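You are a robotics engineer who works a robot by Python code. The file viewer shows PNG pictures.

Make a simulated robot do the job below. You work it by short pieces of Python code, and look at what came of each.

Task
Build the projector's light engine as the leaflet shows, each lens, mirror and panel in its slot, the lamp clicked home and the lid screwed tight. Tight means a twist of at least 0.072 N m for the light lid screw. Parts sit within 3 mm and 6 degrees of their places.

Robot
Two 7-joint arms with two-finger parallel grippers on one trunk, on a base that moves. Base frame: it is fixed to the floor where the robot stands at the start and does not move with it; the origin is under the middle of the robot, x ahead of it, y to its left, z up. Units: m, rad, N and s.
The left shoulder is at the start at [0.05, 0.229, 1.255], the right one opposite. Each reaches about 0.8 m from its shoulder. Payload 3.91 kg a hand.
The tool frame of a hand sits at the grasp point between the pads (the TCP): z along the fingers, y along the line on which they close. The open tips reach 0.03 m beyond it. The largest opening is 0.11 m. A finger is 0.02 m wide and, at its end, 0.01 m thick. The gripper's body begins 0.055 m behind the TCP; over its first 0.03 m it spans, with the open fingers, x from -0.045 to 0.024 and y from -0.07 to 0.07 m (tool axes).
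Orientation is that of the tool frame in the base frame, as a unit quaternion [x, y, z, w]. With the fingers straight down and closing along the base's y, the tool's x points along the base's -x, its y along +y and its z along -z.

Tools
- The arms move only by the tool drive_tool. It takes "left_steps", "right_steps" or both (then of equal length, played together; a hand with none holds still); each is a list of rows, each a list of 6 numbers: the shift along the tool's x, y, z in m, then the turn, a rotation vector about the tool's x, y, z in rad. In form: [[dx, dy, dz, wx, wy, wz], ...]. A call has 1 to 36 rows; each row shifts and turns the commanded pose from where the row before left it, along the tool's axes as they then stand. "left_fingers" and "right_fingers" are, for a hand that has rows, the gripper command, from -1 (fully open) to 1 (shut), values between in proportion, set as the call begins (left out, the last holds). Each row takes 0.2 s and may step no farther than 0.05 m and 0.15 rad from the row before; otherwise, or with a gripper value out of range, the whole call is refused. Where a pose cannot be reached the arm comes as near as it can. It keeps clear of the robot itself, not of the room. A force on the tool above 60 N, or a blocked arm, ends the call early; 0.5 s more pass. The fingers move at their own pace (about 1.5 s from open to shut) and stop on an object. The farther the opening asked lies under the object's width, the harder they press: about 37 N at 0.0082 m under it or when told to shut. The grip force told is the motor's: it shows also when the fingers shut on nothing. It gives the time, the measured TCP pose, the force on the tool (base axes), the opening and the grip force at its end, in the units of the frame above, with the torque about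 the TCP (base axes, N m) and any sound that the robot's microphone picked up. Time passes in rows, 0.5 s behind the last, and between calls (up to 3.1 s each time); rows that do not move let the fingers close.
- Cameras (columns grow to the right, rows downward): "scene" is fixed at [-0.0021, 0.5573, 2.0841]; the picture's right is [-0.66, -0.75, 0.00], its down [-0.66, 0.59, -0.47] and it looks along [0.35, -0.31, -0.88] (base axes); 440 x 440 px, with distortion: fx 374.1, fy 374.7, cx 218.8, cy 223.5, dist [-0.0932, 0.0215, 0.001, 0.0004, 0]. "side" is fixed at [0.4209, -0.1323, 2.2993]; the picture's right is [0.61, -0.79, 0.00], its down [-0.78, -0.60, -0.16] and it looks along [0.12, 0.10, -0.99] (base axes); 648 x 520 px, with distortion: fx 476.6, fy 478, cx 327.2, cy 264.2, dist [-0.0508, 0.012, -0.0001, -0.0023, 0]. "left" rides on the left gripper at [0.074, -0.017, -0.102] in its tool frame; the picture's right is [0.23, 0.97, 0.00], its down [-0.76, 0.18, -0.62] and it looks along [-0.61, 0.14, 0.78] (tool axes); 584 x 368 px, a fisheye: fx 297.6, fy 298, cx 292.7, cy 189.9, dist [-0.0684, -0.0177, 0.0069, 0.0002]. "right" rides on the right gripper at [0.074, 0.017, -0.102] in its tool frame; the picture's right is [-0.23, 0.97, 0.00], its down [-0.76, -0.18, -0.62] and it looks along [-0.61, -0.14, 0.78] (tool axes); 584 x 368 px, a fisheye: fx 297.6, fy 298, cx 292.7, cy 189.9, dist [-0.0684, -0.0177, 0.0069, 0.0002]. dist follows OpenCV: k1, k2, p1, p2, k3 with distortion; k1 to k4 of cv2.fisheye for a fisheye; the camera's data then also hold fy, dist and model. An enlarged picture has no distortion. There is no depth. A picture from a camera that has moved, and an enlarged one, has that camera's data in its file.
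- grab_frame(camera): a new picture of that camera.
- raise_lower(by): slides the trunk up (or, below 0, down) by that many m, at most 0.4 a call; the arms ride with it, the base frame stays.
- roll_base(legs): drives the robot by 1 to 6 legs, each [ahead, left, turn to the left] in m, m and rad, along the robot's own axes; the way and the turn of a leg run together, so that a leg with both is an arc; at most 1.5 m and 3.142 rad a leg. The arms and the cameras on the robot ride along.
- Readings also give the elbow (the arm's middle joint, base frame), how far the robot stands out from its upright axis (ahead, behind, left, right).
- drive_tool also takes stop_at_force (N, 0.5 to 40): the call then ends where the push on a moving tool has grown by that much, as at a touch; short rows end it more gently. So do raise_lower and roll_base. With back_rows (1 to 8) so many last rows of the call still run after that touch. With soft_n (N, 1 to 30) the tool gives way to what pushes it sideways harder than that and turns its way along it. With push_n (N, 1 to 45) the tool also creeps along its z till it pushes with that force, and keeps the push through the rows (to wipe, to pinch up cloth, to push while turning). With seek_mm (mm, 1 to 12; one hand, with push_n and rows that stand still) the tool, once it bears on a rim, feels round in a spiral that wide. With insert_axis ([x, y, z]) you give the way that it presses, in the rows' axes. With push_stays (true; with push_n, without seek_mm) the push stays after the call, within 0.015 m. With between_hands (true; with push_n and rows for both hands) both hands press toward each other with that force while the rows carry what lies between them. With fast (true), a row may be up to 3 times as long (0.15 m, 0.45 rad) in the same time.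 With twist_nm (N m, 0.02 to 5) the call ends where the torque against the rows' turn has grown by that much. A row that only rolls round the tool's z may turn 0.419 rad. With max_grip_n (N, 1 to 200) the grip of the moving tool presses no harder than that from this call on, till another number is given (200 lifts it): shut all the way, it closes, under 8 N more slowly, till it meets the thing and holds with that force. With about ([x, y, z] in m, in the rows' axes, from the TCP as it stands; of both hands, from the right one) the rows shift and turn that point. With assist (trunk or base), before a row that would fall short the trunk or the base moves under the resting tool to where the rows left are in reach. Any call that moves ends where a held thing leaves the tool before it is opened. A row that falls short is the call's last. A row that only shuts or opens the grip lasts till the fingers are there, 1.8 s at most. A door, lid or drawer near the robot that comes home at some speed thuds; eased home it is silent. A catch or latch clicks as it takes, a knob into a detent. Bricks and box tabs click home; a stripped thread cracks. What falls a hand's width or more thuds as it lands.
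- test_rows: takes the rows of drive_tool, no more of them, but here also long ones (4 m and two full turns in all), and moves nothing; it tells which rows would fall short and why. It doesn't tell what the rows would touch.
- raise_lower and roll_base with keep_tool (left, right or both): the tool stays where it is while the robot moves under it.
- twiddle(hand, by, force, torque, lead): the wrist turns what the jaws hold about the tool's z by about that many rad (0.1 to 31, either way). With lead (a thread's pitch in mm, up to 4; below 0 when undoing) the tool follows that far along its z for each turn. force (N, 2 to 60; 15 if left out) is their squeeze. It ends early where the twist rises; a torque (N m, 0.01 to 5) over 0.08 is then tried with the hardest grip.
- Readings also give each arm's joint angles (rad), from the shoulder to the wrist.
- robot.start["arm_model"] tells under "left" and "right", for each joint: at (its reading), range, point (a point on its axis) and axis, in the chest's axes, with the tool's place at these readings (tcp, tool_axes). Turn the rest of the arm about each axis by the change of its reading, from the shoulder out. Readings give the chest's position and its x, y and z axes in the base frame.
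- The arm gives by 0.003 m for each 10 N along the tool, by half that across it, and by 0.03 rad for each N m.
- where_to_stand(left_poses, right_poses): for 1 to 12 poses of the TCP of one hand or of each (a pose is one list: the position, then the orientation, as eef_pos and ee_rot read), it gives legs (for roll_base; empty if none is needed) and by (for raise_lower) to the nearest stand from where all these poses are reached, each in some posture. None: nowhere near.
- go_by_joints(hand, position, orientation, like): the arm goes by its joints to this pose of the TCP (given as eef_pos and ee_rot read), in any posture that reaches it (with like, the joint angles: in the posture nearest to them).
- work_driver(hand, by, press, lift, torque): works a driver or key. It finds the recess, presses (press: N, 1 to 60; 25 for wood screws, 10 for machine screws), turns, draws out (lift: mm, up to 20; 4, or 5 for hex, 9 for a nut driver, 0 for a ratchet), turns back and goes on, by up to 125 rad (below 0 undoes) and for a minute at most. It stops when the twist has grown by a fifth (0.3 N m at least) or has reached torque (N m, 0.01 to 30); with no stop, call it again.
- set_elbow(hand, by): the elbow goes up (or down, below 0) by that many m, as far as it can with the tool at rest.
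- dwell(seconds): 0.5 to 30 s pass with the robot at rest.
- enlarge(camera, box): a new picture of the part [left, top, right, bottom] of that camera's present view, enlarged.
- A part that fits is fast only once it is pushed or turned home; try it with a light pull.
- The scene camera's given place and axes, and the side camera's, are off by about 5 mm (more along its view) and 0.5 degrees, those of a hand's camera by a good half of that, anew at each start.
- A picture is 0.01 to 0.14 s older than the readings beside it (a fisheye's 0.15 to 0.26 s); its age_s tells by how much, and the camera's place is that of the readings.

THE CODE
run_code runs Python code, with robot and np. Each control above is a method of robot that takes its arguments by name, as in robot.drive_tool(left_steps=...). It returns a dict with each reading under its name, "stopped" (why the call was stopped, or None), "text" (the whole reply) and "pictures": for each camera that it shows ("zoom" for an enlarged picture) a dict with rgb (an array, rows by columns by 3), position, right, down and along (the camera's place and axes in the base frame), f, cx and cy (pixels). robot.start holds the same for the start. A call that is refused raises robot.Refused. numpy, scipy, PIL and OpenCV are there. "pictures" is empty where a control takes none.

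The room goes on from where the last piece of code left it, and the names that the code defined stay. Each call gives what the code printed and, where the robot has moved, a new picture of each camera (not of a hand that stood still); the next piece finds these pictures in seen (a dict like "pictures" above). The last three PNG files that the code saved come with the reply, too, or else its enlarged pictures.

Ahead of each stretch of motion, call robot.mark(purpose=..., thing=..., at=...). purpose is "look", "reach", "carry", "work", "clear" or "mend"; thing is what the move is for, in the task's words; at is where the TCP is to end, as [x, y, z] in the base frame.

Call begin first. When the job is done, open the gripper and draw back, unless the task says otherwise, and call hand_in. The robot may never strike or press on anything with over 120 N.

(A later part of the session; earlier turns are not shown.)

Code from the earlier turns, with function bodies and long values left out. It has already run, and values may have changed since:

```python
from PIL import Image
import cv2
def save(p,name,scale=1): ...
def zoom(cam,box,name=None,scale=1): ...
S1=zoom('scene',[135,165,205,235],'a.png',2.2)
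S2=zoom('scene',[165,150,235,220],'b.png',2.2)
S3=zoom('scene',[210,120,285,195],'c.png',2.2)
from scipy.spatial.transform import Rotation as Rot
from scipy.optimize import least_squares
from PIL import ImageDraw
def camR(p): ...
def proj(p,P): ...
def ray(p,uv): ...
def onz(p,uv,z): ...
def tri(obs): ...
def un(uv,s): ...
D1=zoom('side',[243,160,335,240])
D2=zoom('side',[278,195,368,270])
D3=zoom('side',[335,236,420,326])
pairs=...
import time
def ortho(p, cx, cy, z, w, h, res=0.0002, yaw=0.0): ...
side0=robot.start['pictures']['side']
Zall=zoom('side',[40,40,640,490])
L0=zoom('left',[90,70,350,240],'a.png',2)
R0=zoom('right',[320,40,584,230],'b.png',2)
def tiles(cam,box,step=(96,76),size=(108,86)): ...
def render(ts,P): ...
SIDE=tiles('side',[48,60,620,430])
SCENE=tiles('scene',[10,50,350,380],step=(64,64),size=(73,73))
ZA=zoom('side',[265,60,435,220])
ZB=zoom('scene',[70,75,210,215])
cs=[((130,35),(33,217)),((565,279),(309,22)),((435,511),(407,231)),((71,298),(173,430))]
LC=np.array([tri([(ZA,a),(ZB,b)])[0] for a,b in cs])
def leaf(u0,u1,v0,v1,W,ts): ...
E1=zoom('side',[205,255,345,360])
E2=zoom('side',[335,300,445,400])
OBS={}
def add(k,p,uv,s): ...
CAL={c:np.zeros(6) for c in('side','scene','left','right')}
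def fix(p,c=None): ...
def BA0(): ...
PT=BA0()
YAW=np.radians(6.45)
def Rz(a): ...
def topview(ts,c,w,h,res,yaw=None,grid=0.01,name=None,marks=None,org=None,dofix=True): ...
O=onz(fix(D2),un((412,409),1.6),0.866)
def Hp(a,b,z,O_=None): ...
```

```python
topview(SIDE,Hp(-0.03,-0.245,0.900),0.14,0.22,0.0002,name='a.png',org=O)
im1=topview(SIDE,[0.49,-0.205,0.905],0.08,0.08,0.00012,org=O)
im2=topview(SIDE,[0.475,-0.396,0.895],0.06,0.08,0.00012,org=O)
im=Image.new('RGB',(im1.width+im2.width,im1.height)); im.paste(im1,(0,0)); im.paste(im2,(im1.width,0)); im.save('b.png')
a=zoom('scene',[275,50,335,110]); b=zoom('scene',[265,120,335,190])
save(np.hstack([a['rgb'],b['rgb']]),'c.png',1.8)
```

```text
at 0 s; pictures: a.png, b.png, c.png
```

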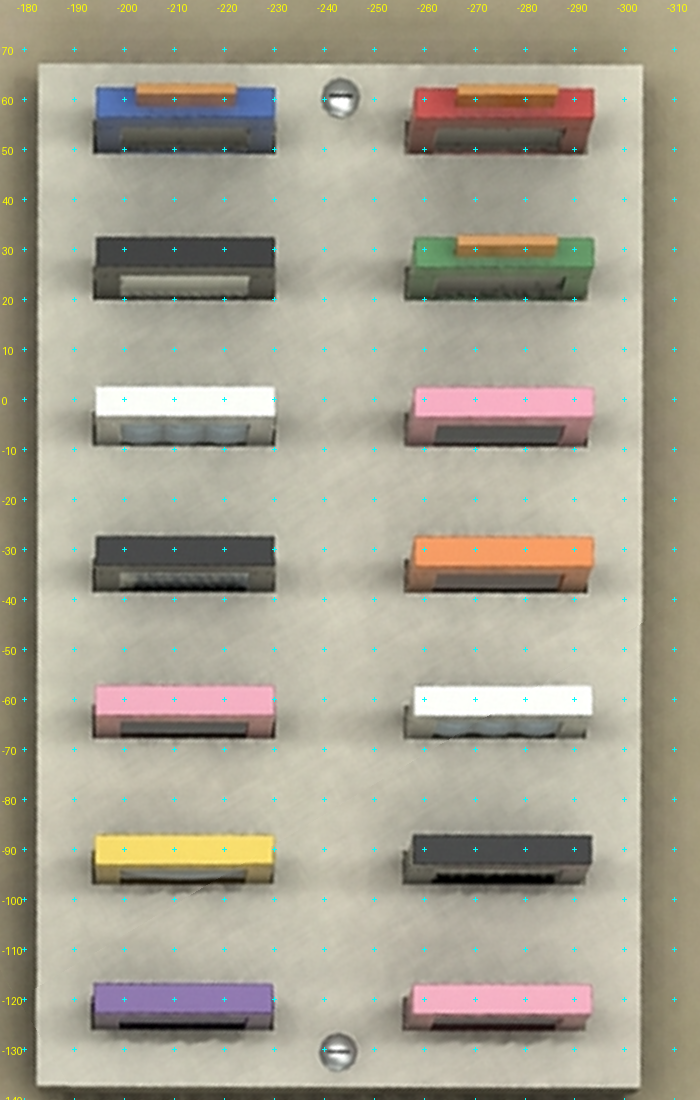

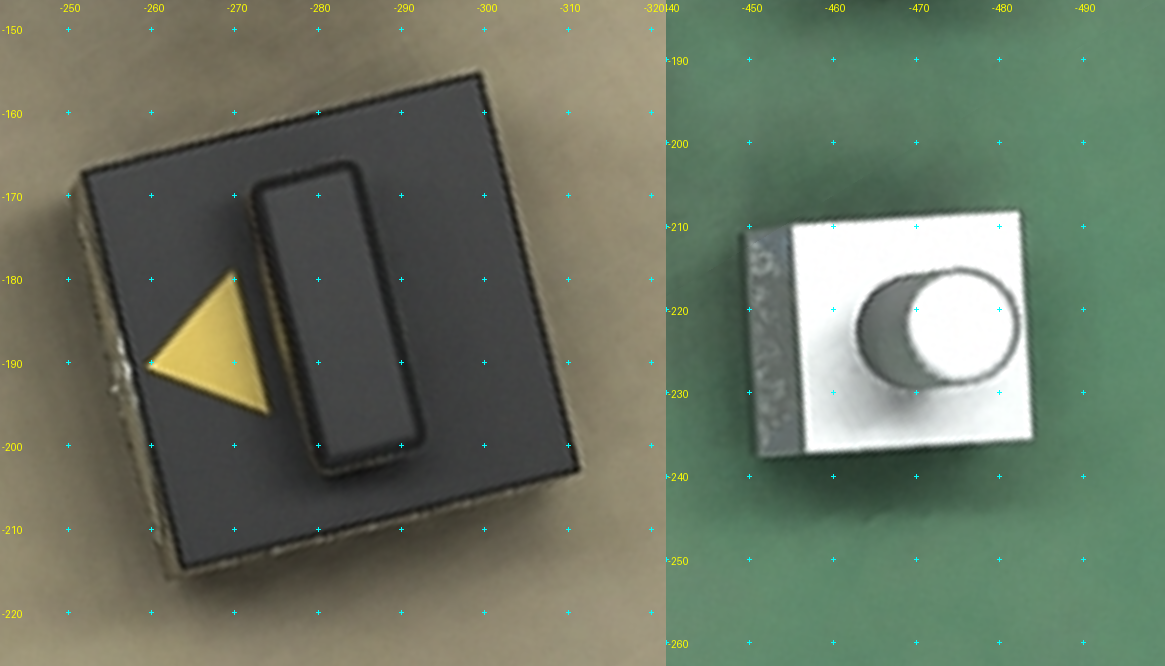

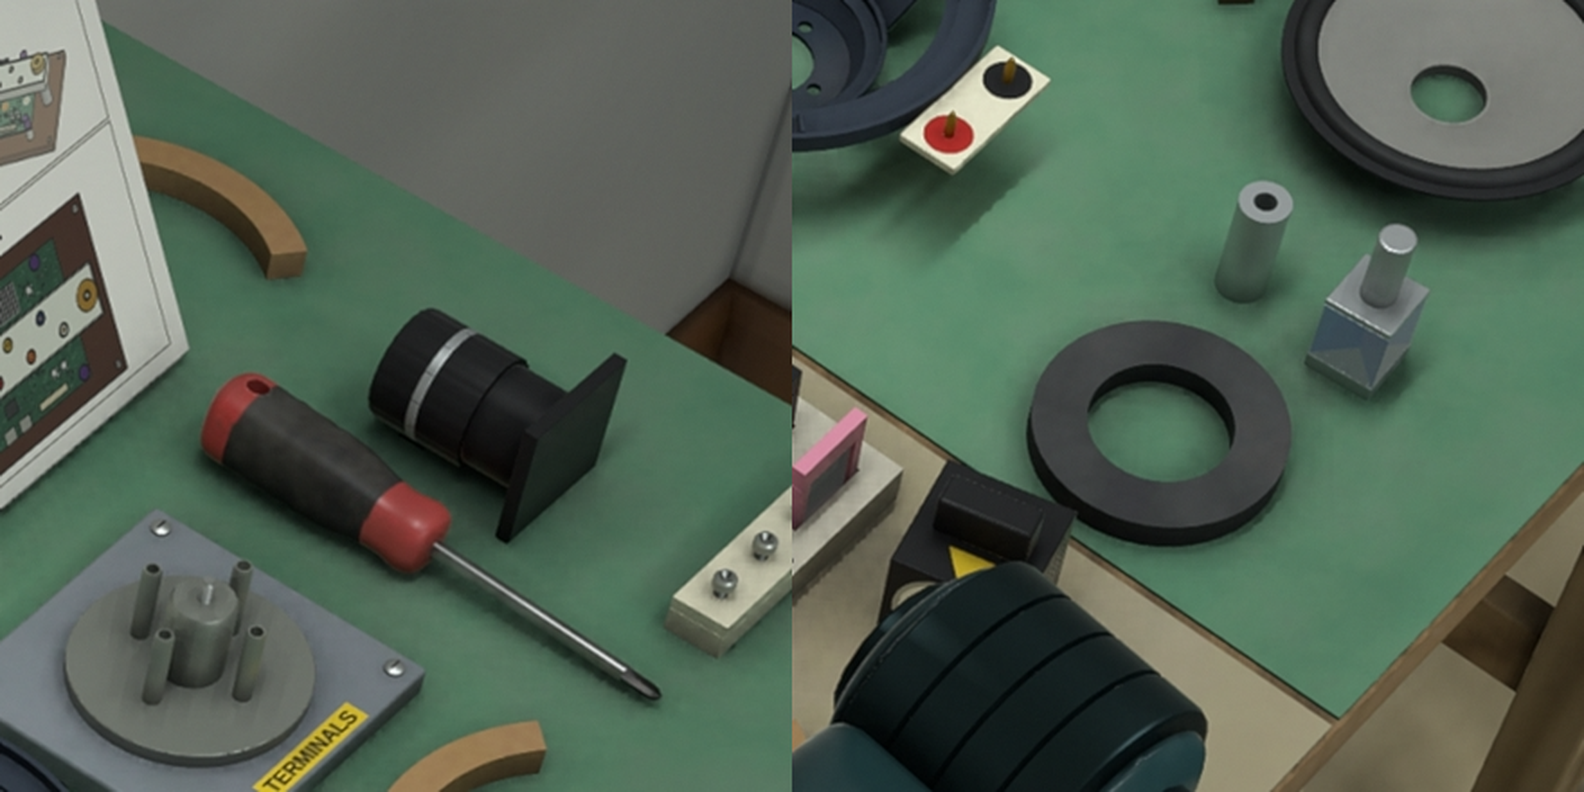

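```python
a['cam']='scene'; b['cam']='scene'; SA,SB=a,b
sd=dict(side0); sd['cam']='side'
def sideobs(P): q=fix(sd); return (q,proj(q,P))
def toH(P): return (np.array(P)-np.array([O[0],O[1],0]))@Rz(YAW)
def t2(name,P,p,uv,s,off=0):
    X,e=tri([sideobs(P),(fix(p),un((uv[0]-off,uv[1]),s))]); print(name,X,'H',toH(X),e); return X
t2('lampB',Hp(-.1553,-.2995,.905),SB,(947,461),1.8,792)
t2('lampC',Hp(-.203,-.3115,.905),SB,(1075,511),1.8,792)
t2('lamp handle C',Hp(-.2005,-.2925,.905),SB,(1043,514),1.8,792)
t2('prism top D',Hp(-.2372,-.4565,.895),SB,(1388,334),1.8,792)
t2('prism top A',Hp(-.2098,-.455,.895),SB,(1324,299),1.8,792)
t2('prism bottom D',Hp(-.2378,-.4508,.895),SB,(1370,395),1.8,792)
t2('prism knob',Hp(-.222,-.4755,.895),SB,(1397,239),1.8,792)
E3=zoom('side',[490,320,590,420]); E3['cam']='side'
for n,u,w in [('flange top L rear',(478,384),(526,443)),('flange top R rear',(618,468),(626,360)),('flange bot L rear',(421,376),(507,543)),('drv tip',(240,543),(660,696)),('hole',(517,97),(259,387))]:
    X,e=tri([(fix(E3),un(u,1.6)),(fix(SA),un(w,1.8))]); print(n,X,toH(X),e)
topview(SIDE,[0.765,-0.68,0.877],0.12,0.12,0.00015,org=O,name='a.png')
E4=zoom('side',[380,400,560,520],'b.png',1.5)
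```

```text
lampB [ 0.5236 -0.2196  0.8964] H [-0.1547 -0.3001  0.8964] [0.0001 0.0001]
lampC [ 0.4774 -0.2368  0.8982] H [-0.2026 -0.3119  0.8982] [0.0002 0.0002]
lamp handle C [ 0.4771 -0.2165  0.9146] H [-0.2005 -0.2917  0.9146] [0.0003 0.0003]
prism top D [ 0.4596 -0.3847  0.8919] H [-0.2369 -0.4569  0.8919] [0.0003 0.0003]
prism top A [ 0.4866 -0.3805  0.8904] H [-0.2095 -0.4558  0.8904] [0.0002 0.0002]
prism bottom D [ 0.4588 -0.3855  0.8568] H [-0.2377 -0.4576  0.8568] [0.0002 0.0002]
prism knob [ 0.4753 -0.3965  0.9211] H [-0.2225 -0.4704  0.9211] [0. 0.]
flange top L rear [ 0.7193 -0.6668  0.8964] [-0.0105 -0.7664  0.8964] [0.0014 0.0014]
flange top R rear [ 0.7229 -0.7215  0.9004] [-0.0131 -0.8211  0.9004] [0.0003 0.0003]
flange bot L rear [ 0.7168 -0.6662  0.8527] [-0.0129 -0.7655  0.8527] [0.0003 0.0003]
drv tip [ 0.6265 -0.646   0.8563] [-0.1004 -0.7353  0.8563] [0.0004 0.0004]
hole [ 0.8139 -0.6275  0.8831] [ 0.0879 -0.7379  0.8831] [0.0007 0.0007]
at 0 s; pictures: a.png, b.png
```

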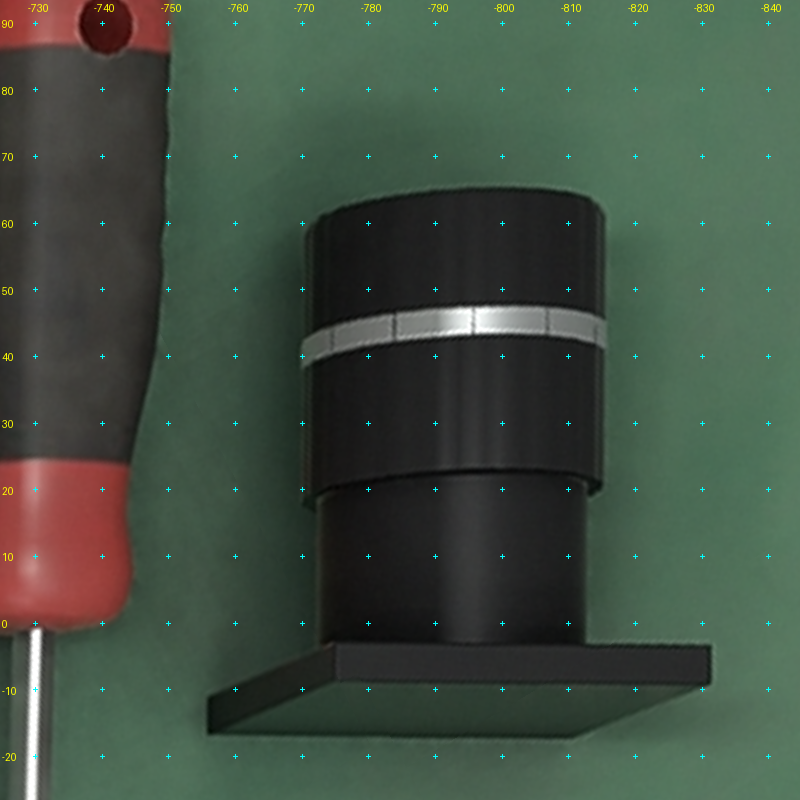

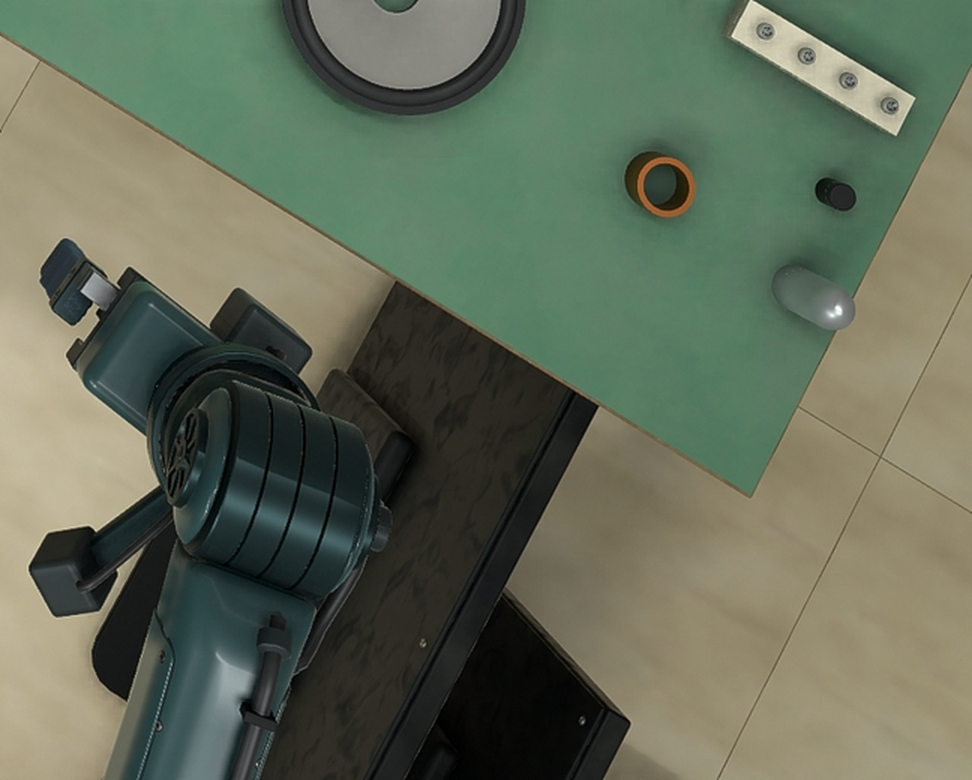

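```python
AM=robot.start['arm_model']
def fk(hand,q,full=False):
    m=AM[hand]; T=np.eye(4); pts=[]; axs=[]
    for i in range(7):
        ax=np.array(m['axis'][i]); ax=ax/np.linalg.norm(ax); p=np.array(m['point'][i])
        pts.append(T[:3,:3]@p+T[:3,3]); axs.append(T[:3,:3]@ax)
        R=Rot.from_rotvec(ax*(q[i]-m['at'][i])).as_matrix(); S=np.eye(4); S[:3,:3]=R; S[:3,3]=p-R@p; T=T@S
    p=T[:3,:3]@np.array(m['tcp'])+T[:3,3]; R=T[:3,:3]@Rot.from_matrix(np.array(m['tool_axes']).T).as_matrix()
    return (p,R,np.array(pts),np.array(axs)) if full else (p,R)
RDOWN=np.diag([-1.,1,-1])
def Rd(psi_deg): return Rz(YAW+np.radians(psi_deg))@RDOWN
def pose7(p,R): return [float(x) for x in list(p)+list(Rot.from_matrix(R).as_quat())]
zt=0.917
ps=[pose7(Hp(-.185,-.282,0.93),Rd(-76)),pose7(Hp(.075,.18,0.93),Rd(90)),pose7(Hp(.06,-.276,zt),Rd(0)),pose7(Hp(.075,.143,zt),Rd(90)),pose7(Hp(.0975,.0375,0.95),Rd(0)),pose7(Hp(.075,.18,0.99),Rd(90)),pose7(Hp(-.222,-.47,0.94),Rd(0))]
print(robot.where_to_stand(right_poses=ps)['text'])
print(robot.where_to_stand(left_poses=ps[:6])['text'])
print(robot.where_to_stand(right_poses=[pose7(Hp(.03,-.793,0.9),Rd(0))])['text'])
print(robot.where_to_stand(left_poses=[pose7([0.46,0.70,0.89],Rd(90))])['text'])
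for z in (0.05,0.5,0.7): print([onz(fix({**E4,'cam':'side'}),un(u,1.5),z) for u in [(398,283),(585,400),(95,660)]])
```

```text
legs: [[0.075, 0.075, 0.0], [0.0, 0.0, 1.047]]
by: -0.1
legs: [[0.15, -0.15, 0.0], [0.0, 0.0, -0.524]]
by: -0.1
legs: [[0.225, -0.3, 0.0], [0.0, 0.0, 0.262]]
by: -0.1
legs: [[0.15, 0.15, 0.0]]
by: 0.0
[array([ 0.3987, -0.8801,  0.05  ]), array([ 0.4179, -1.0631,  0.05  ]), array([-0.0082, -0.853 ,  0.05  ])]
[array([ 0.4029, -0.7305,  0.5   ]), array([ 0.4182, -0.8769,  0.5   ]), array([ 0.0776, -0.7089,  0.5   ])]
[array([ 0.4048, -0.664 ,  0.7   ]), array([ 0.4184, -0.7941,  0.7   ]), array([ 0.1157, -0.6448,  0.7   ])]
at 0 s; pictures: scene, side
```

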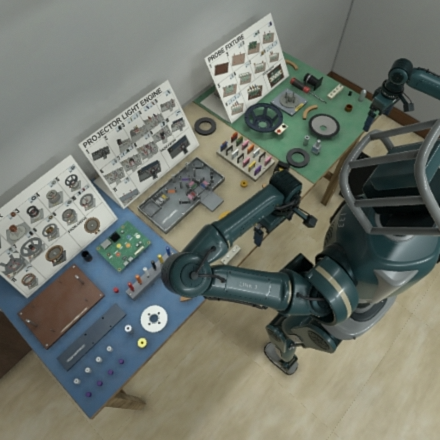

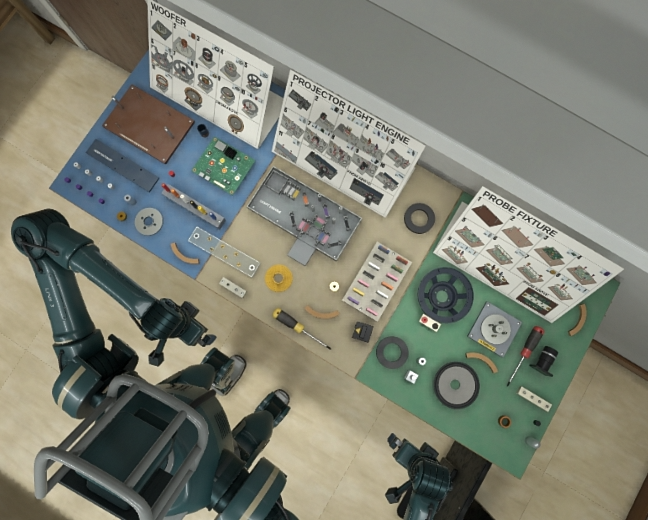

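```python
zz=zoom('side',[20,300,320,520],'a.png',1.6); zz['cam']='side'
zs=zoom('scene',[240,110,440,390],'b.png',2); zs['cam']='scene'
zr=zoom('right',[400,0,560,110],'c.png',1.5)
```

```text
at 0 s; pictures: a.png, b.png, c.png
```

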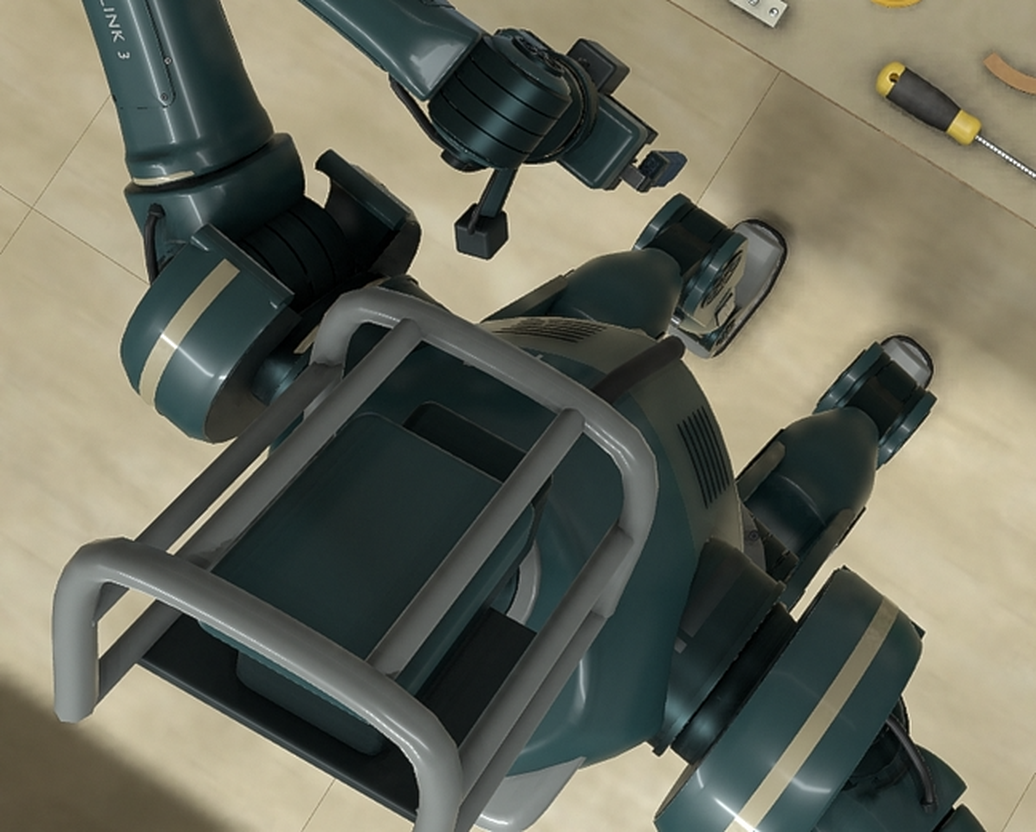

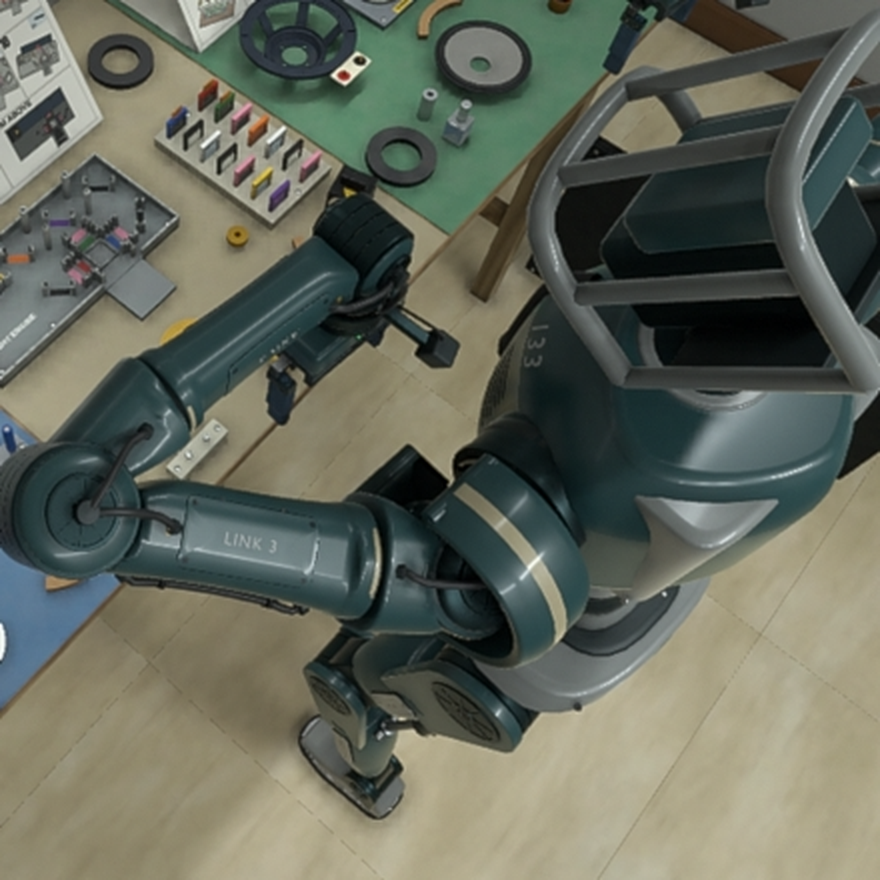

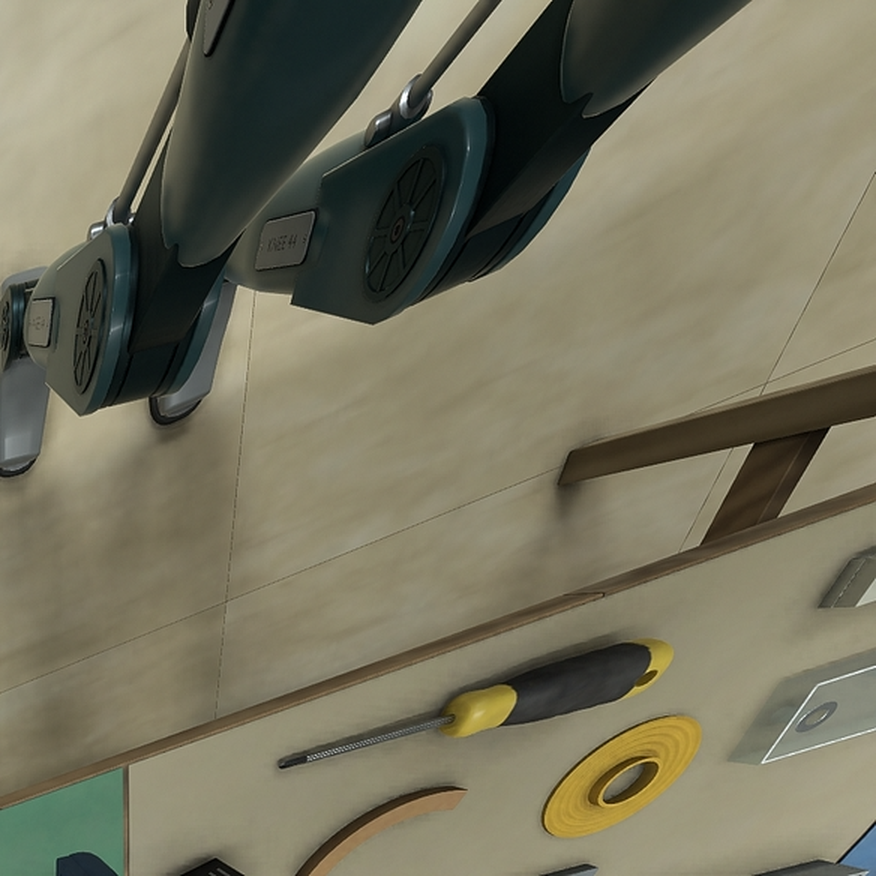

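```python
LOG=[]
def show(r,hands=('right',)):
    LOG.append({k:v for k,v in r.items() if k!='pictures'})
    print('t',r.get('time'),'stopped:',r.get('stopped'))
    for h in hands:
        p=np.array(r[h+'_eef_pos']); R=Rot.from_quat(r[h+'_ee_rot'])
        print(h,p,'H',toH(p),'rot',r[h+'_ee_rot'],'F',r[h+'_force'],'T',r[h+'_ft_torque'],'gap',r[h+'_finger_gap'],r[h+'_finger_force'],'q',r[h+'_joint angles'])
    known=('time:','left_','right_','trunk travel','robot x','stands out','chest ')
    ex=[l for l in r['text'].split('\n') if not l.startswith(known)]
    if ex: print(' | '.join(ex))
def arc(cur,tgt):
    th=tgt[2]-cur[2]; d=np.array([tgt[0]-cur[0],tgt[1]-cur[1],0])
    v=Rz(-(cur[2]+th/2))@d/np.sinc(th/2/np.pi); return [float(v[0]),float(v[1]),float(th)]
st=Hp(-0.508,0.10,0); leg=arc([0,0,0],[st[0],st[1],YAW+np.radians(20)]); print(st,leg)
robot.mark(purpose='reach',thing='lamp',at=[float(x) for x in Hp(-.1845,-.282,0.93)])
r=robot.roll_base(legs=[leg]); print(r['text']); show(r); LAST=r
```

```text
[0.1276 0.1382 0.    ] [0.15722404864430412, 0.10631415498133662, 0.46163958715250014]
time: 2.1
left_eef_pos: [0.2902, 0.3772, 1.1884]
left_ee_rot: [-0.233, 0.973, -0.001, 0.001]
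left_force: [0.2, 0.1, -0.3]
left_ft_torque: [-0.02, 0.0, 0.01]
left_finger_gap: 0.1101
left_finger_force: 0.0
left_joint angles: [2.19, 0.817, -1.642, 2.421, -1.007, 1.51, -1.566]
left_elbow: [0.136, 0.6367, 1.3836]
right_eef_pos: [0.6266, -0.1262, 1.1412]
right_ee_rot: [-0.232, 0.973, 0.001, 0.001]
right_force: [0.0, -0.1, 0.0]
right_ft_torque: [-0.03, 0.0, 0.04]
right_finger_gap: 0.1102
right_finger_force: 0.0
right_joint angles: [0.559, 1.78, -0.435, 1.979, 1.785, -1.621, 0.314]
right_elbow: [0.4019, -0.3241, 1.3089]
trunk travel left (down, up): [-0.475, 0.028]
robot x, y, heading: [0.1308, 0.1393, 0.466]
stands out: [0.372, 0.295, 0.502, 0.596]
chest position: [0.1286, 0.1372, 1.2548]
chest axes: [[0.8928, 0.4505, -0.0003], [-0.4505, 0.8928, -0.0004], [0.0001, 0.0005, 1.0]]
t 2.1 stopped: None
right [ 0.6266 -0.1262  1.1412] H [-0.0419 -0.2188  1.1412] rot [-0.232, 0.973, 0.001, 0.001] F [0.0, -0.1, 0.0] T [-0.03, 0.0, 0.04] gap 0.1102 0.0 q [0.559, 1.78, -0.435, 1.979, 1.785, -1.621, 0.314]
at 2 s; pictures: scene, right, left, side
```

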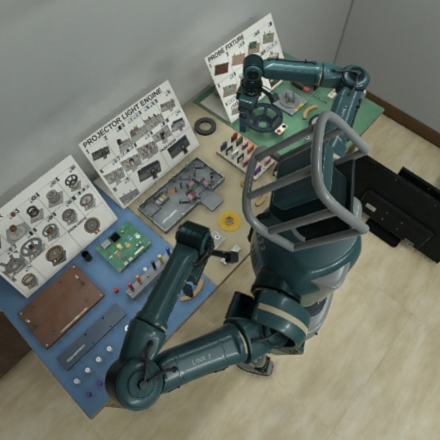

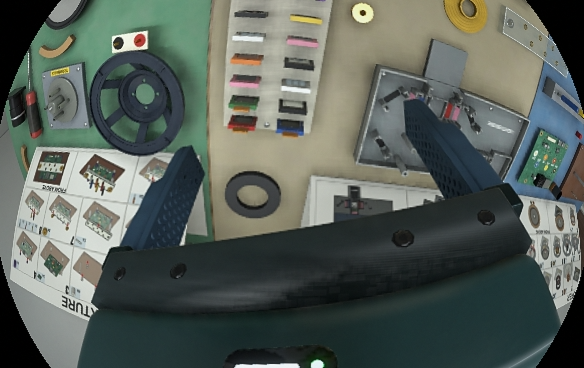

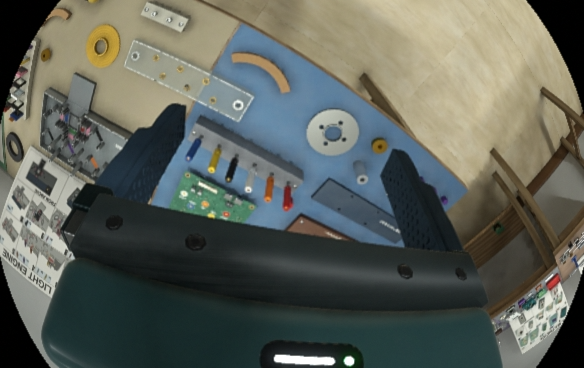

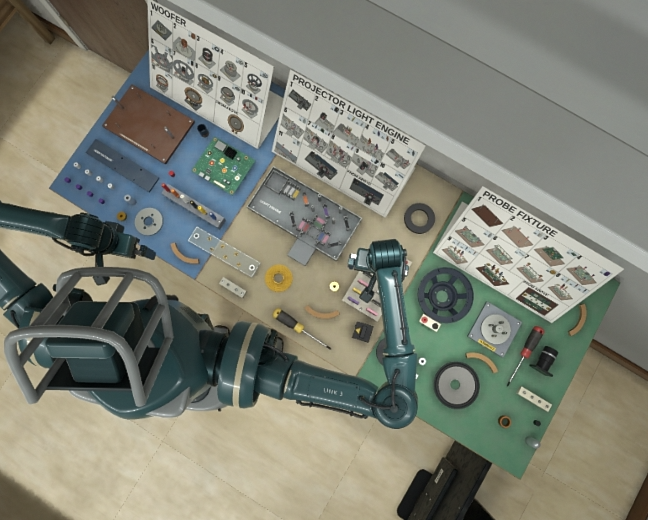

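```python
VIEWS={}
def cap(name,cam='right',box=(100,0,560,250),n=97,step=88):
    ts=[]
    for x in range(box[0],box[2]-9,step):
        for y in range(box[1],box[3]-9,step):
            x0=min(x,584-n); z=zoom(cam,[x0,y,x0+n,y+n]); z['cam']=cam; ts.append(z)
    VIEWS[name]={'tiles':ts,'cam':cam,'r':{k:v for k,v in LAST.items() if k!='pictures'}}
    return ts
t0=time.time(); V=cap('v1',box=(140,0,560,180)); print(time.time()-t0,len(V),[int(t['f']) for t in V],V[0]['rgb'].shape)
print(V[0]['position'],seen['right']['position'],LAST['pictures'].keys())
topview(V,Hp(-0.03,-0.245,0.900),0.14,0.22,0.0002,name='a.png',org=O)
topview(V,Hp(0.0,0.04,0.860),0.32,0.24,0.0003,name='b.png',org=O)
zoom('right',[150,110,250,210],'c.png',1.5);
```

```text
12.66579818725586 10 [986, 1377, 1241, 1667, 1099, 1534, 705, 1025, 336, 274] (584, 584, 3)
[ 0.5545 -0.1438  1.2444] [ 0.5545 -0.1438  1.2444] dict_keys([])
at 2 s; pictures: a.png, b.png, c.png
```

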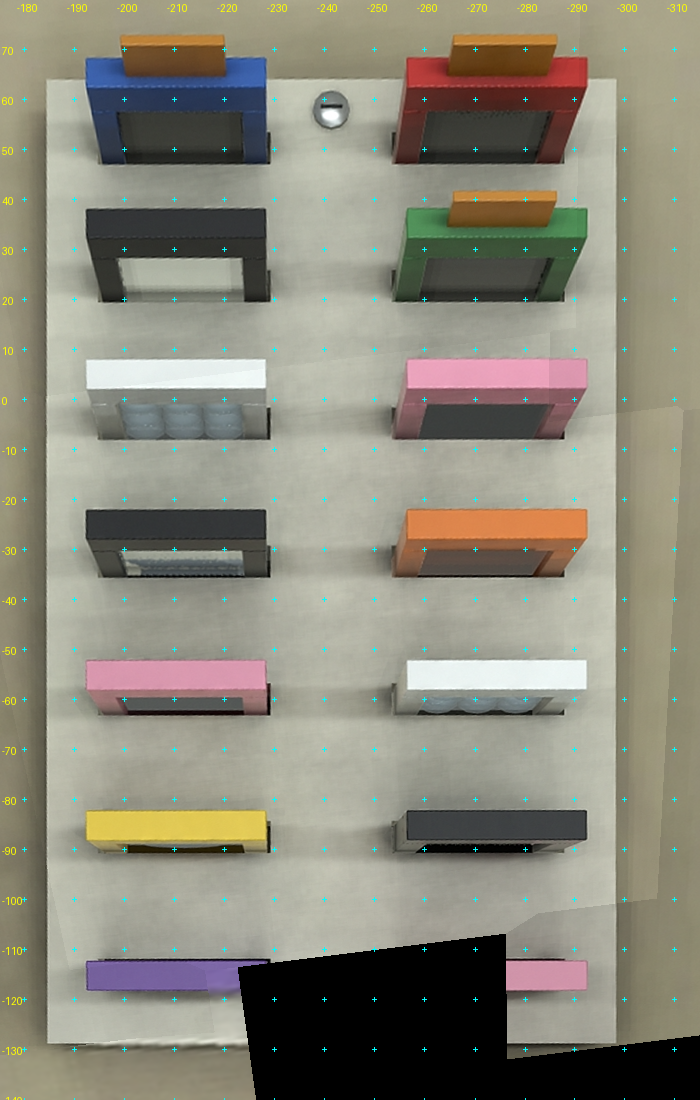

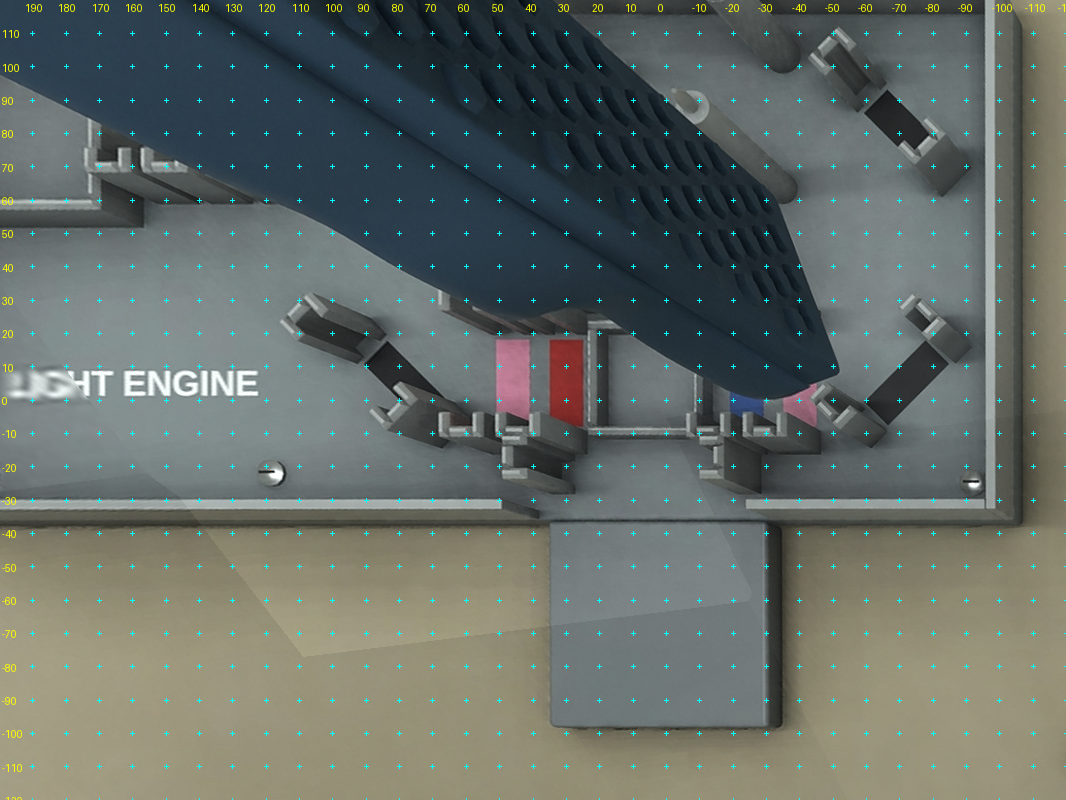

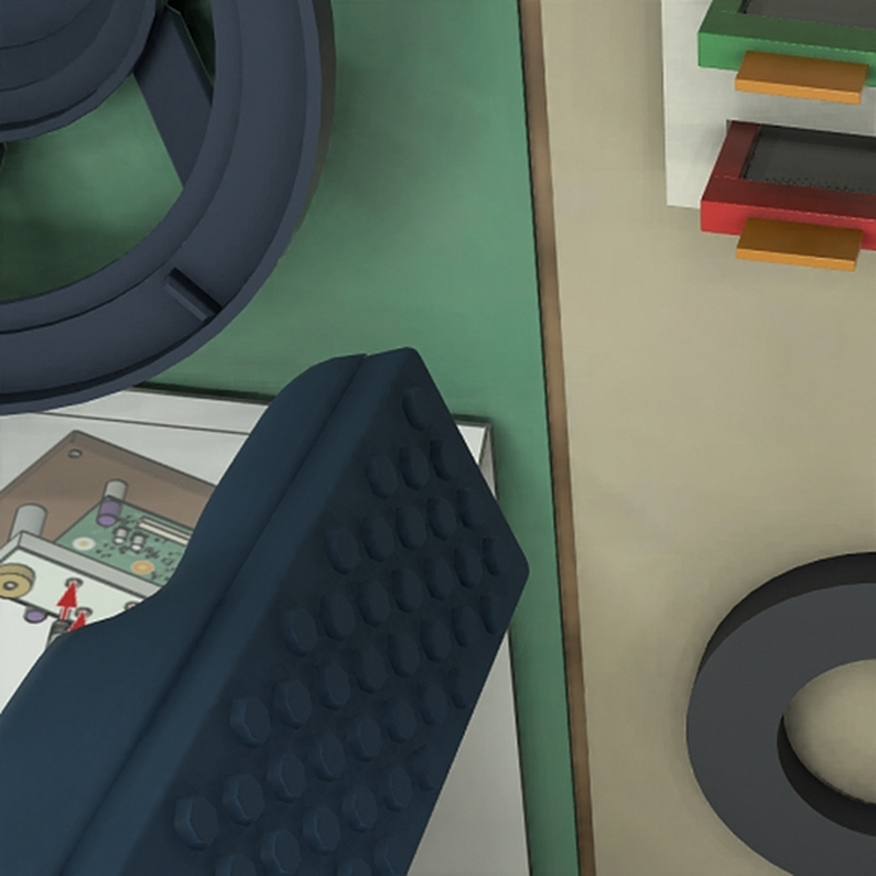

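```python
PAR=dict(ox=(O[0],.02),oy=(O[1],.02),yaw=(YAW,.02),zf=(0.860,.01),D=(.075,.001),p1=(.027,.001),p2=(.043,.001),y0=(.111,.002),pit=(.016,.0005),sl=(.0265,.001),sw=(.010,.0005),
 ra=(-.030,.01),rb=(-.244,.01),ryaw=(0,.01),zs=(.041,.005),rp=(.030,.0001),rc=(.064,.001),w=(.036,.001),t=(.006,.0005),zr=(.010,.005),rl=(.208,.003),rw=(.123,.003),
 gh=(.018,.003))
M={k:v[0] for k,v in PAR.items()}
def HW(a,b,z,m=None):
    m=m or M; c,s=np.cos(m['yaw']),np.sin(m['yaw'])
    return np.array([m['ox']+c*a-s*b,m['oy']+s*a+c*b,m['zf']+z])
def WH(P,m=None):
    m=m or M; return (np.array(P)-np.array([m['ox'],m['oy'],m['zf']]))@Rz(m['yaw'])
def slots(m=None):
    m=m or M; D=m['D']
    return dict(W1=(D,m['y0']+2*m['pit'],0),W2=(D,m['y0']+m['pit'],0),Y=(D,m['y0'],0),O=(D,D,45),P=(D,0,45),M1=(0,D,45),M2=(D,-D,45),M3=(0,-D,135),R=(0,m['p1'],0),B=(0,-m['p1'],0),G=(m['p1'],0,90),K1=(0,m['p2'],0),K2=(0,-m['p2'],0),K3=(m['p2'],0,90))
RN=[['blue','red'],['blk1','green'],['wh1','pk1'],['blk2','orange'],['pk2','wh2'],['yellow','blk3'],['purple','pk3']]
def rack(m=None):
    m=m or M; c,s=np.cos(m['ryaw']),np.sin(m['ryaw']); out={}
    for i,row in enumerate(RN):
        for j,n in enumerate(row):
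            a=(3-i)*m['rp']; b=(0.5-j)*m['rc']; out[n]=(m['ra']+c*a-s*b,m['rb']+s*a+c*b,90+np.degrees(m['ryaw']))
    return out
def rect(a,b,ang,l,w):
    u=np.array([np.cos(np.radians(ang)),np.sin(np.radians(ang))]); v=np.array([-u[1],u[0]]); c=np.array([a,b])
    return [c+u*l/2+v*w/2,c-u*l/2+v*w/2,c-u*l/2-v*w/2,c+u*l/2-v*w/2]
def segs(m=None):
    m=m or M; S={}
    def addr(n,a,b,ang,l,w,z):
        q=[HW(x[0],x[1],z,m) for x in rect(a,b,ang,l,w)]
        for i in range(4): S[n,i]=(q[i],q[(i+1)%4])
    for n,(a,b,g) in slots(m).items(): addr('s'+n,a,b,g,m['sl'],m['sw'],0)
    for n,(a,b,g) in rack(m).items(): addr('r'+n,a,b,g,m['w'],m['t'],m['zs'])
    addr('rack',m['ra'],m['rb'],np.degrees(m['ryaw']),m['rl'],m['rw'],m['zr'])
    return S
STATE=dict(gone=set(),filled=set(),lamp=False,prism=False)
def boxes(st):
    B=[]
    def ab(a,b,ang,l,w,z0,z1): B.append((HW(a,b,(z0+z1)/2),Rz(M['yaw']+np.radians(ang)),np.array([l/2,w/2,(z1-z0)/2])))
    for n,(a,b,g) in slots().items():
        u=np.array([np.cos(np.radians(g)),np.sin(np.radians(g))])
        for s in(-1,1): ab(a+s*u[0]*.0182,b+s*u[1]*.0182,g,.0075,.0135,0,.0195)
        if n in st['filled']: ab(a,b,g,.037,.007,0,.05 if n in 'RGB' else .043)
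    for n,(a,b,g) in rack().items():
        if n in st['gone']: continue
        ab(a,b,g,.0355,.0055,0,M['zs']-.0005)
        if n in('red','green','blue'): ab(a,b,g,.021,.003,0,M['zs']+.009)
    for s in(-1,1):
        ab(.0975,s*.0375,0,.012,.012,0,.05); ab(.058,s*.0375,0,.010,.010,0,.056); ab(-.0265,s*.028,0,.013,.008,0,.0195)
    ab(0,0,0,.035,.035,0,.067 if st['prism'] else .009); ab(.075,.1795,0,.057,.057,0,.06 if st['lamp'] else .015)
    if not st['lamp']: ab(-.1845,-.282,13.7,.052,.052,-.005,.056)
    ab(.035,-.1045,0,.154,.004,0,.017); ab(-.0395,.125,0,.004,.18,0,.017); ab(-.0395,-.07,0,.004,.072,0,.017)
    return B
def hidden(C,P,B):
    P=np.atleast_2d(P); h=np.zeros(len(P),bool)
    for c,R,e in B:
        o=(C-c)@R; d=(P-C)@R
        with np.errstate(divide='ignore',invalid='ignore'):
            t1=(-e-o)/d; t2=(e-o)/d
        tn=np.nanmax(np.minimum(t1,t2),1); tf=np.nanmin(np.maximum(t1,t2),1)
        h|=(tn<tf)&(tn<1)&(tf>0)
    return h
CAMOFF={'right':np.array([.074,.017,-.1035]),'left':np.array([.074,-.017,-.1035])}
_r=robot.start
CAMROT={h:Rot.from_quat(_r[h+'_ee_rot']).as_matrix().T@camR(_r['pictures'][h]) for h in('left','right')}
def fixv(v,p=None):
    q=fix(p or v['tiles'][0]); d=v.get('d',np.zeros(6))
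    q['position']=q['position']+d[:3]; R=Rot.from_rotvec(d[3:]).as_matrix()@camR(q); q['right'],q['down'],q['along']=R.T
    return q
def vt(v): return [fixv(v,t) for t in v['tiles']]
def toolof(v):
    p=v['tiles'][0]; R=camR(p)@CAMROT[v['cam']].T; d=v.get('d',np.zeros(6))
    return p['position']-R@CAMOFF[v['cam']]+d[:3],Rot.from_rotvec(d[3:]).as_matrix()@R
def handboxes(v):
    if v['cam'] not in('left','right'): return []
    p,R=toolof(v); g=v['r'][v['cam']+'_finger_gap']
    B=[(p+R@np.array([0,s*(g/2+.011),-.014]),R,np.array([.015,.014,.048])) for s in(-1,1)]+[(p+R@np.array([-.008,0,-.07]),R,np.array([.037,.085,.019]))]
    for c,e in v.get('held',[]): B.append((p+R@np.array(c),R,np.array(e)))
    return B
def measure(v,rng=0.001,minc=12):
    ts=vt(v); C=ts[0]['position']; st=v['state']; B=boxes(st)+handboxes(v); obs=[]
    N=41; offs=np.linspace(-rng,rng,N)
    for key,(P0,P1) in segs().items():
        n=key[0]
        if n[0]=='r' and n!='rack' and n[1:] in st['gone']: continue
        if n[0]=='s' and n[1:] in st['filled']: continue
        L=np.linalg.norm(P1-P0); u=(P1-P0)/L; nn=np.array([u[1],-u[0],0]); k=max(1,min(6,int(L/.008)))
        hl=min(.003,L*.25)
        for f in (np.arange(k)+.5)/k:
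            c=P0+(P1-P0)*f
            if hidden(C,np.array([c+u*s*hl+nn*t*rng*.6+[0,0,.0006] for s in(-1,0,1) for t in(-1,1)]),B).any(): continue
            P=c+np.linspace(-hl,hl,15)[:,None,None]*u+offs[None,:,None]*nn
            best=None
            for i,p in enumerate(ts):
                if (c-C)@p['along']<0.02: continue
                uv=proj(p,P[[0,0,-1,-1],[0,-1,0,-1]]); H,W=p['rgb'].shape[:2]
                if uv.min()>3 and uv[:,0].max()<W-4 and uv[:,1].max()<H-4 and (best is None or p['f']>ts[best]['f']): best=i
            if best is None: continue
            p=ts[best]; uv=proj(p,P).astype(np.float32)
            im=cv2.remap(p['rgb'],uv[...,0],uv[...,1],cv2.INTER_CUBIC).astype(float)
            if im.max()==0: continue
            pr=im.mean(0); g=np.linalg.norm(np.gradient(pr,axis=0),axis=1); i=int(np.argmax(g))
            if i<4 or i>N-5: continue
            lo=i;hi=i
            while lo>0 and g[lo-1]>.4*g[i]: lo-=1
            while hi<N-1 and g[hi+1]>.4*g[i]: hi+=1
            if np.linalg.norm(pr[hi]-pr[lo])<minc: continue
            wv=g[lo:hi+1]-.4*g[i]; o=(offs[lo:hi+1]*wv).sum()/wv.sum()
            d=(c+nn*o-C)@camR(p); obs.append((key,d/np.linalg.norm(d),np.linalg.norm(c-C)))
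    v['obs']=obs; return len(obs)
import copy
VIEWS['side']={'tiles':SIDE,'cam':'side'}; VIEWS['scene']={'tiles':SCENE,'cam':'scene'}
for v in VIEWS.values(): v['state']=copy.deepcopy(STATE)
def vres(v,S,q=None):
    q=q or fixv(v); R=camR(q); C=q['position']
    A=np.array([S[k][0] for k,_,_ in v['obs']])-C; Bb=np.array([S[k][1] for k,_,_ in v['obs']])-C
    n=np.cross(A,Bb); n/=np.linalg.norm(n,axis=1)[:,None]
    return (n*(np.array([d for _,d,_ in v['obs']])@R.T)).sum(1)*np.array([l for _,_,l in v['obs']])
def fitview(v,rngs=(.002,.001,.0007),sp=.003,sr=.01):
    for rng in rngs:
        measure(v,rng); S=segs()
        def f(x):
            v['d']=x; return np.r_[vres(v,S)/.0001,x[:3]/sp,x[3:]/sr]
        s=least_squares(f,v.get('d',np.zeros(6)).copy(),loss='cauchy',f_scale=2,x_scale=.001); v['d']=s.x
    e=vres(v,S); return len(e),round(float(np.median(abs(e))*1000),3),v['d']*1000
print(fitview(VIEWS['side']),fitview(VIEWS['scene']))
VIEWS['v1']['d']=np.r_[Rz(YAW)@np.array([-.005,-.002,0]),0,0,0]; print(fitview(VIEWS['v1']))
```

```text
(224, 0.154, array([-23.4239,   1.9557,  -3.2408,  -2.2535, -16.8479,   3.5409])) (193, 0.073, array([-11.5182,  -0.6942,  -0.845 ,  -0.1271,  -5.8981,   3.9501]))
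(136, 0.117, array([-2.9764, -0.0355,  0.6627, -6.5749,  5.2466, -1.0133]))
at 2 s; pictures: none, as the robot has not moved
```

```python
VIEWS['L0']={'tiles':[L0],'cam':'left','obs':[]}; VIEWS['R0']={'tiles':[R0],'cam':'right','obs':[]}
PO={k:[({'left':'L0','right':'R0'}.get(p['cam'],p['cam']),p,uv) for p,uv in o] for k,o in OBS.items()}
SPOS=np.array([.0005,.0005,.0007]); SROT=.001
def BA(names=None,verbose=True):
    names=names or list(VIEWS); pk=list(PAR); cams=list(CAL); hv=[n for n in names if VIEWS[n]['cam'] in('left','right')]
    keys=[k for k in PO if sum(n in names for n,_,_ in PO[k])>1]
    for n in('side','scene'):
        v=VIEWS[n]
        if np.any(v.get('d',0)):
            q=fixv(v); p=v['tiles'][0]; R=camR(p)
            CAL[n]=np.r_[R.T@(q['position']-p['position']),Rot.from_matrix(R.T@camR(q)).as_rotvec()]; v['d']=np.zeros(6)
    x0=np.r_[[M[k] for k in pk],np.concatenate([CAL[c] for c in cams]),np.concatenate([VIEWS[n].get('d',np.zeros(6)) for n in hv])]
    rays={k:[(n,camR(p).T@ray(p,uv),p['f']) for n,p,uv in PO[k] if n in names] for k in keys}
    def rob(e,s=2.5): return np.sign(e)*s*np.sqrt(np.log1p((e/s)**2))
    def f(x):
        for k,val in zip(pk,x): M[k]=val
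        i=len(pk)
        for c in cams: CAL[c]=x[i:i+6].copy(); i+=6
        for n in hv: VIEWS[n]['d']=x[i:i+6].copy(); i+=6
        S=segs(); r=[np.array([(M[k]-PAR[k][0])/PAR[k][1] for k in pk])]; Q={n:fixv(VIEWS[n]) for n in names}; RR={n:camR(Q[n]) for n in names}
        for c in cams:
            s=1 if c in('side','scene') else .55; r+=[CAL[c][:3]/(.004*s),CAL[c][3:]/(.006*s)]
        for n in hv: d=VIEWS[n]['d']; r+=[d[:3]/SPOS,d[3:]/SROT]
        for n in names:
            v=VIEWS[n]
            if v.get('obs'): r.append(rob(vres(v,S,Q[n])/(.0002 if n in('side','scene') else .00012)))
        for k in keys:
            A=np.zeros((3,3)); b=np.zeros(3); L=[]
            for n,d,ff in rays[k]:
                w=RR[n]@d; Mx=(np.eye(3)-np.outer(w,w)); s=max(.0001,np.linalg.norm(PT[k]-Q[n]['position'])/ff*.7); A+=Mx/s**2; b+=Mx@Q[n]['position']/s**2; L.append((Mx/s,Q[n]['position']))
            X=np.linalg.solve(A,b); PTn[k]=X
            for Mx,C in L: r.append(rob(Mx@(X-C)))
        return np.concatenate(r)
    PTn={}
    for k in keys:
        if k not in PT: PT[k]=tri([(fixv(VIEWS[n],p),uv) for n,p,uv in PO[k]])[0]
    s=least_squares(f,x0,x_scale=.001,method='lm',diff_step=None,max_nfev=3000); f(s.x); PT.update(PTn)
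    sd=np.sqrt(np.diag(np.linalg.inv(s.jac.T@s.jac)))
    if verbose:
        print(' '.join('%s=%.2f(%.2f)'%(k,M[k]*1000,e*1000) for k,e in zip(pk,sd)))
        for i,c in enumerate(cams): print(c,np.round(CAL[c]*1000,2),np.round(sd[len(pk)+6*i:len(pk)+6*i+6]*1000,2))
        S=segs()
        for n in names:
            v=VIEWS[n]; print(n,len(v.get('obs',[])),np.round(np.median(abs(vres(v,S)))*1000,3) if v.get('obs') else '',np.round(v.get('d',np.zeros(6))*1000,2))
t0=time.time(); BA(verbose=False)
for n in('side','scene','v1'): measure(VIEWS[n],.0009)
BA(); print(time.time()-t0)
```

```text
ox=646.67(1.61) oy=98.96(1.55) yaw=110.08(2.00) zf=861.02(2.01) D=74.90(0.15) p1=26.93(0.07) p2=42.93(0.09) y0=110.79(0.23) pit=15.97(0.06) sl=25.99(0.11) sw=9.99(0.04) ra=-29.69(0.14) rb=-244.72(0.48) ryaw=0.87(0.53) zs=39.75(0.21) rp=29.93(0.06) rc=63.85(0.13) w=35.81(0.08) t=5.83(0.02) zr=7.90(0.20) rl=209.66(0.42) rw=123.83(0.25) gh=18.00(3.00)
side [-0.95  1.53  0.45 -3.45 -1.11  2.64] [2.07 2.06 2.12 1.15 1.24 1.94]
scene [-2.21  5.31 -2.71 -0.07 -4.11 -2.93] [2.19 1.81 2.14 0.8  1.37 1.75]
left [ 2.44  1.35 -0.04 -1.17  2.63  0.73] [1.61 1.67 1.73 2.79 2.71 2.67]
right [-1.65  0.41  1.08  0.3  -0.36  4.89] [1.54 1.54 1.62 1.19 1.46 1.66]
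v1 143 0.053 [-0.26 -0.1  -0.11  0.13  0.64  0.25]
side 230 0.07 [0. 0. 0. 0. 0. 0.]
scene 209 0.043 [0. 0. 0. 0. 0. 0.]
L0 0  [ 0.02  0.14  0.09  0.25 -0.05  0.1 ]
R0 0  [ 0.31 -0.12  0.05 -0.15 -0.54 -0.62]
15.251176357269287
at 2 s; pictures: none, as the robot has not moved
```

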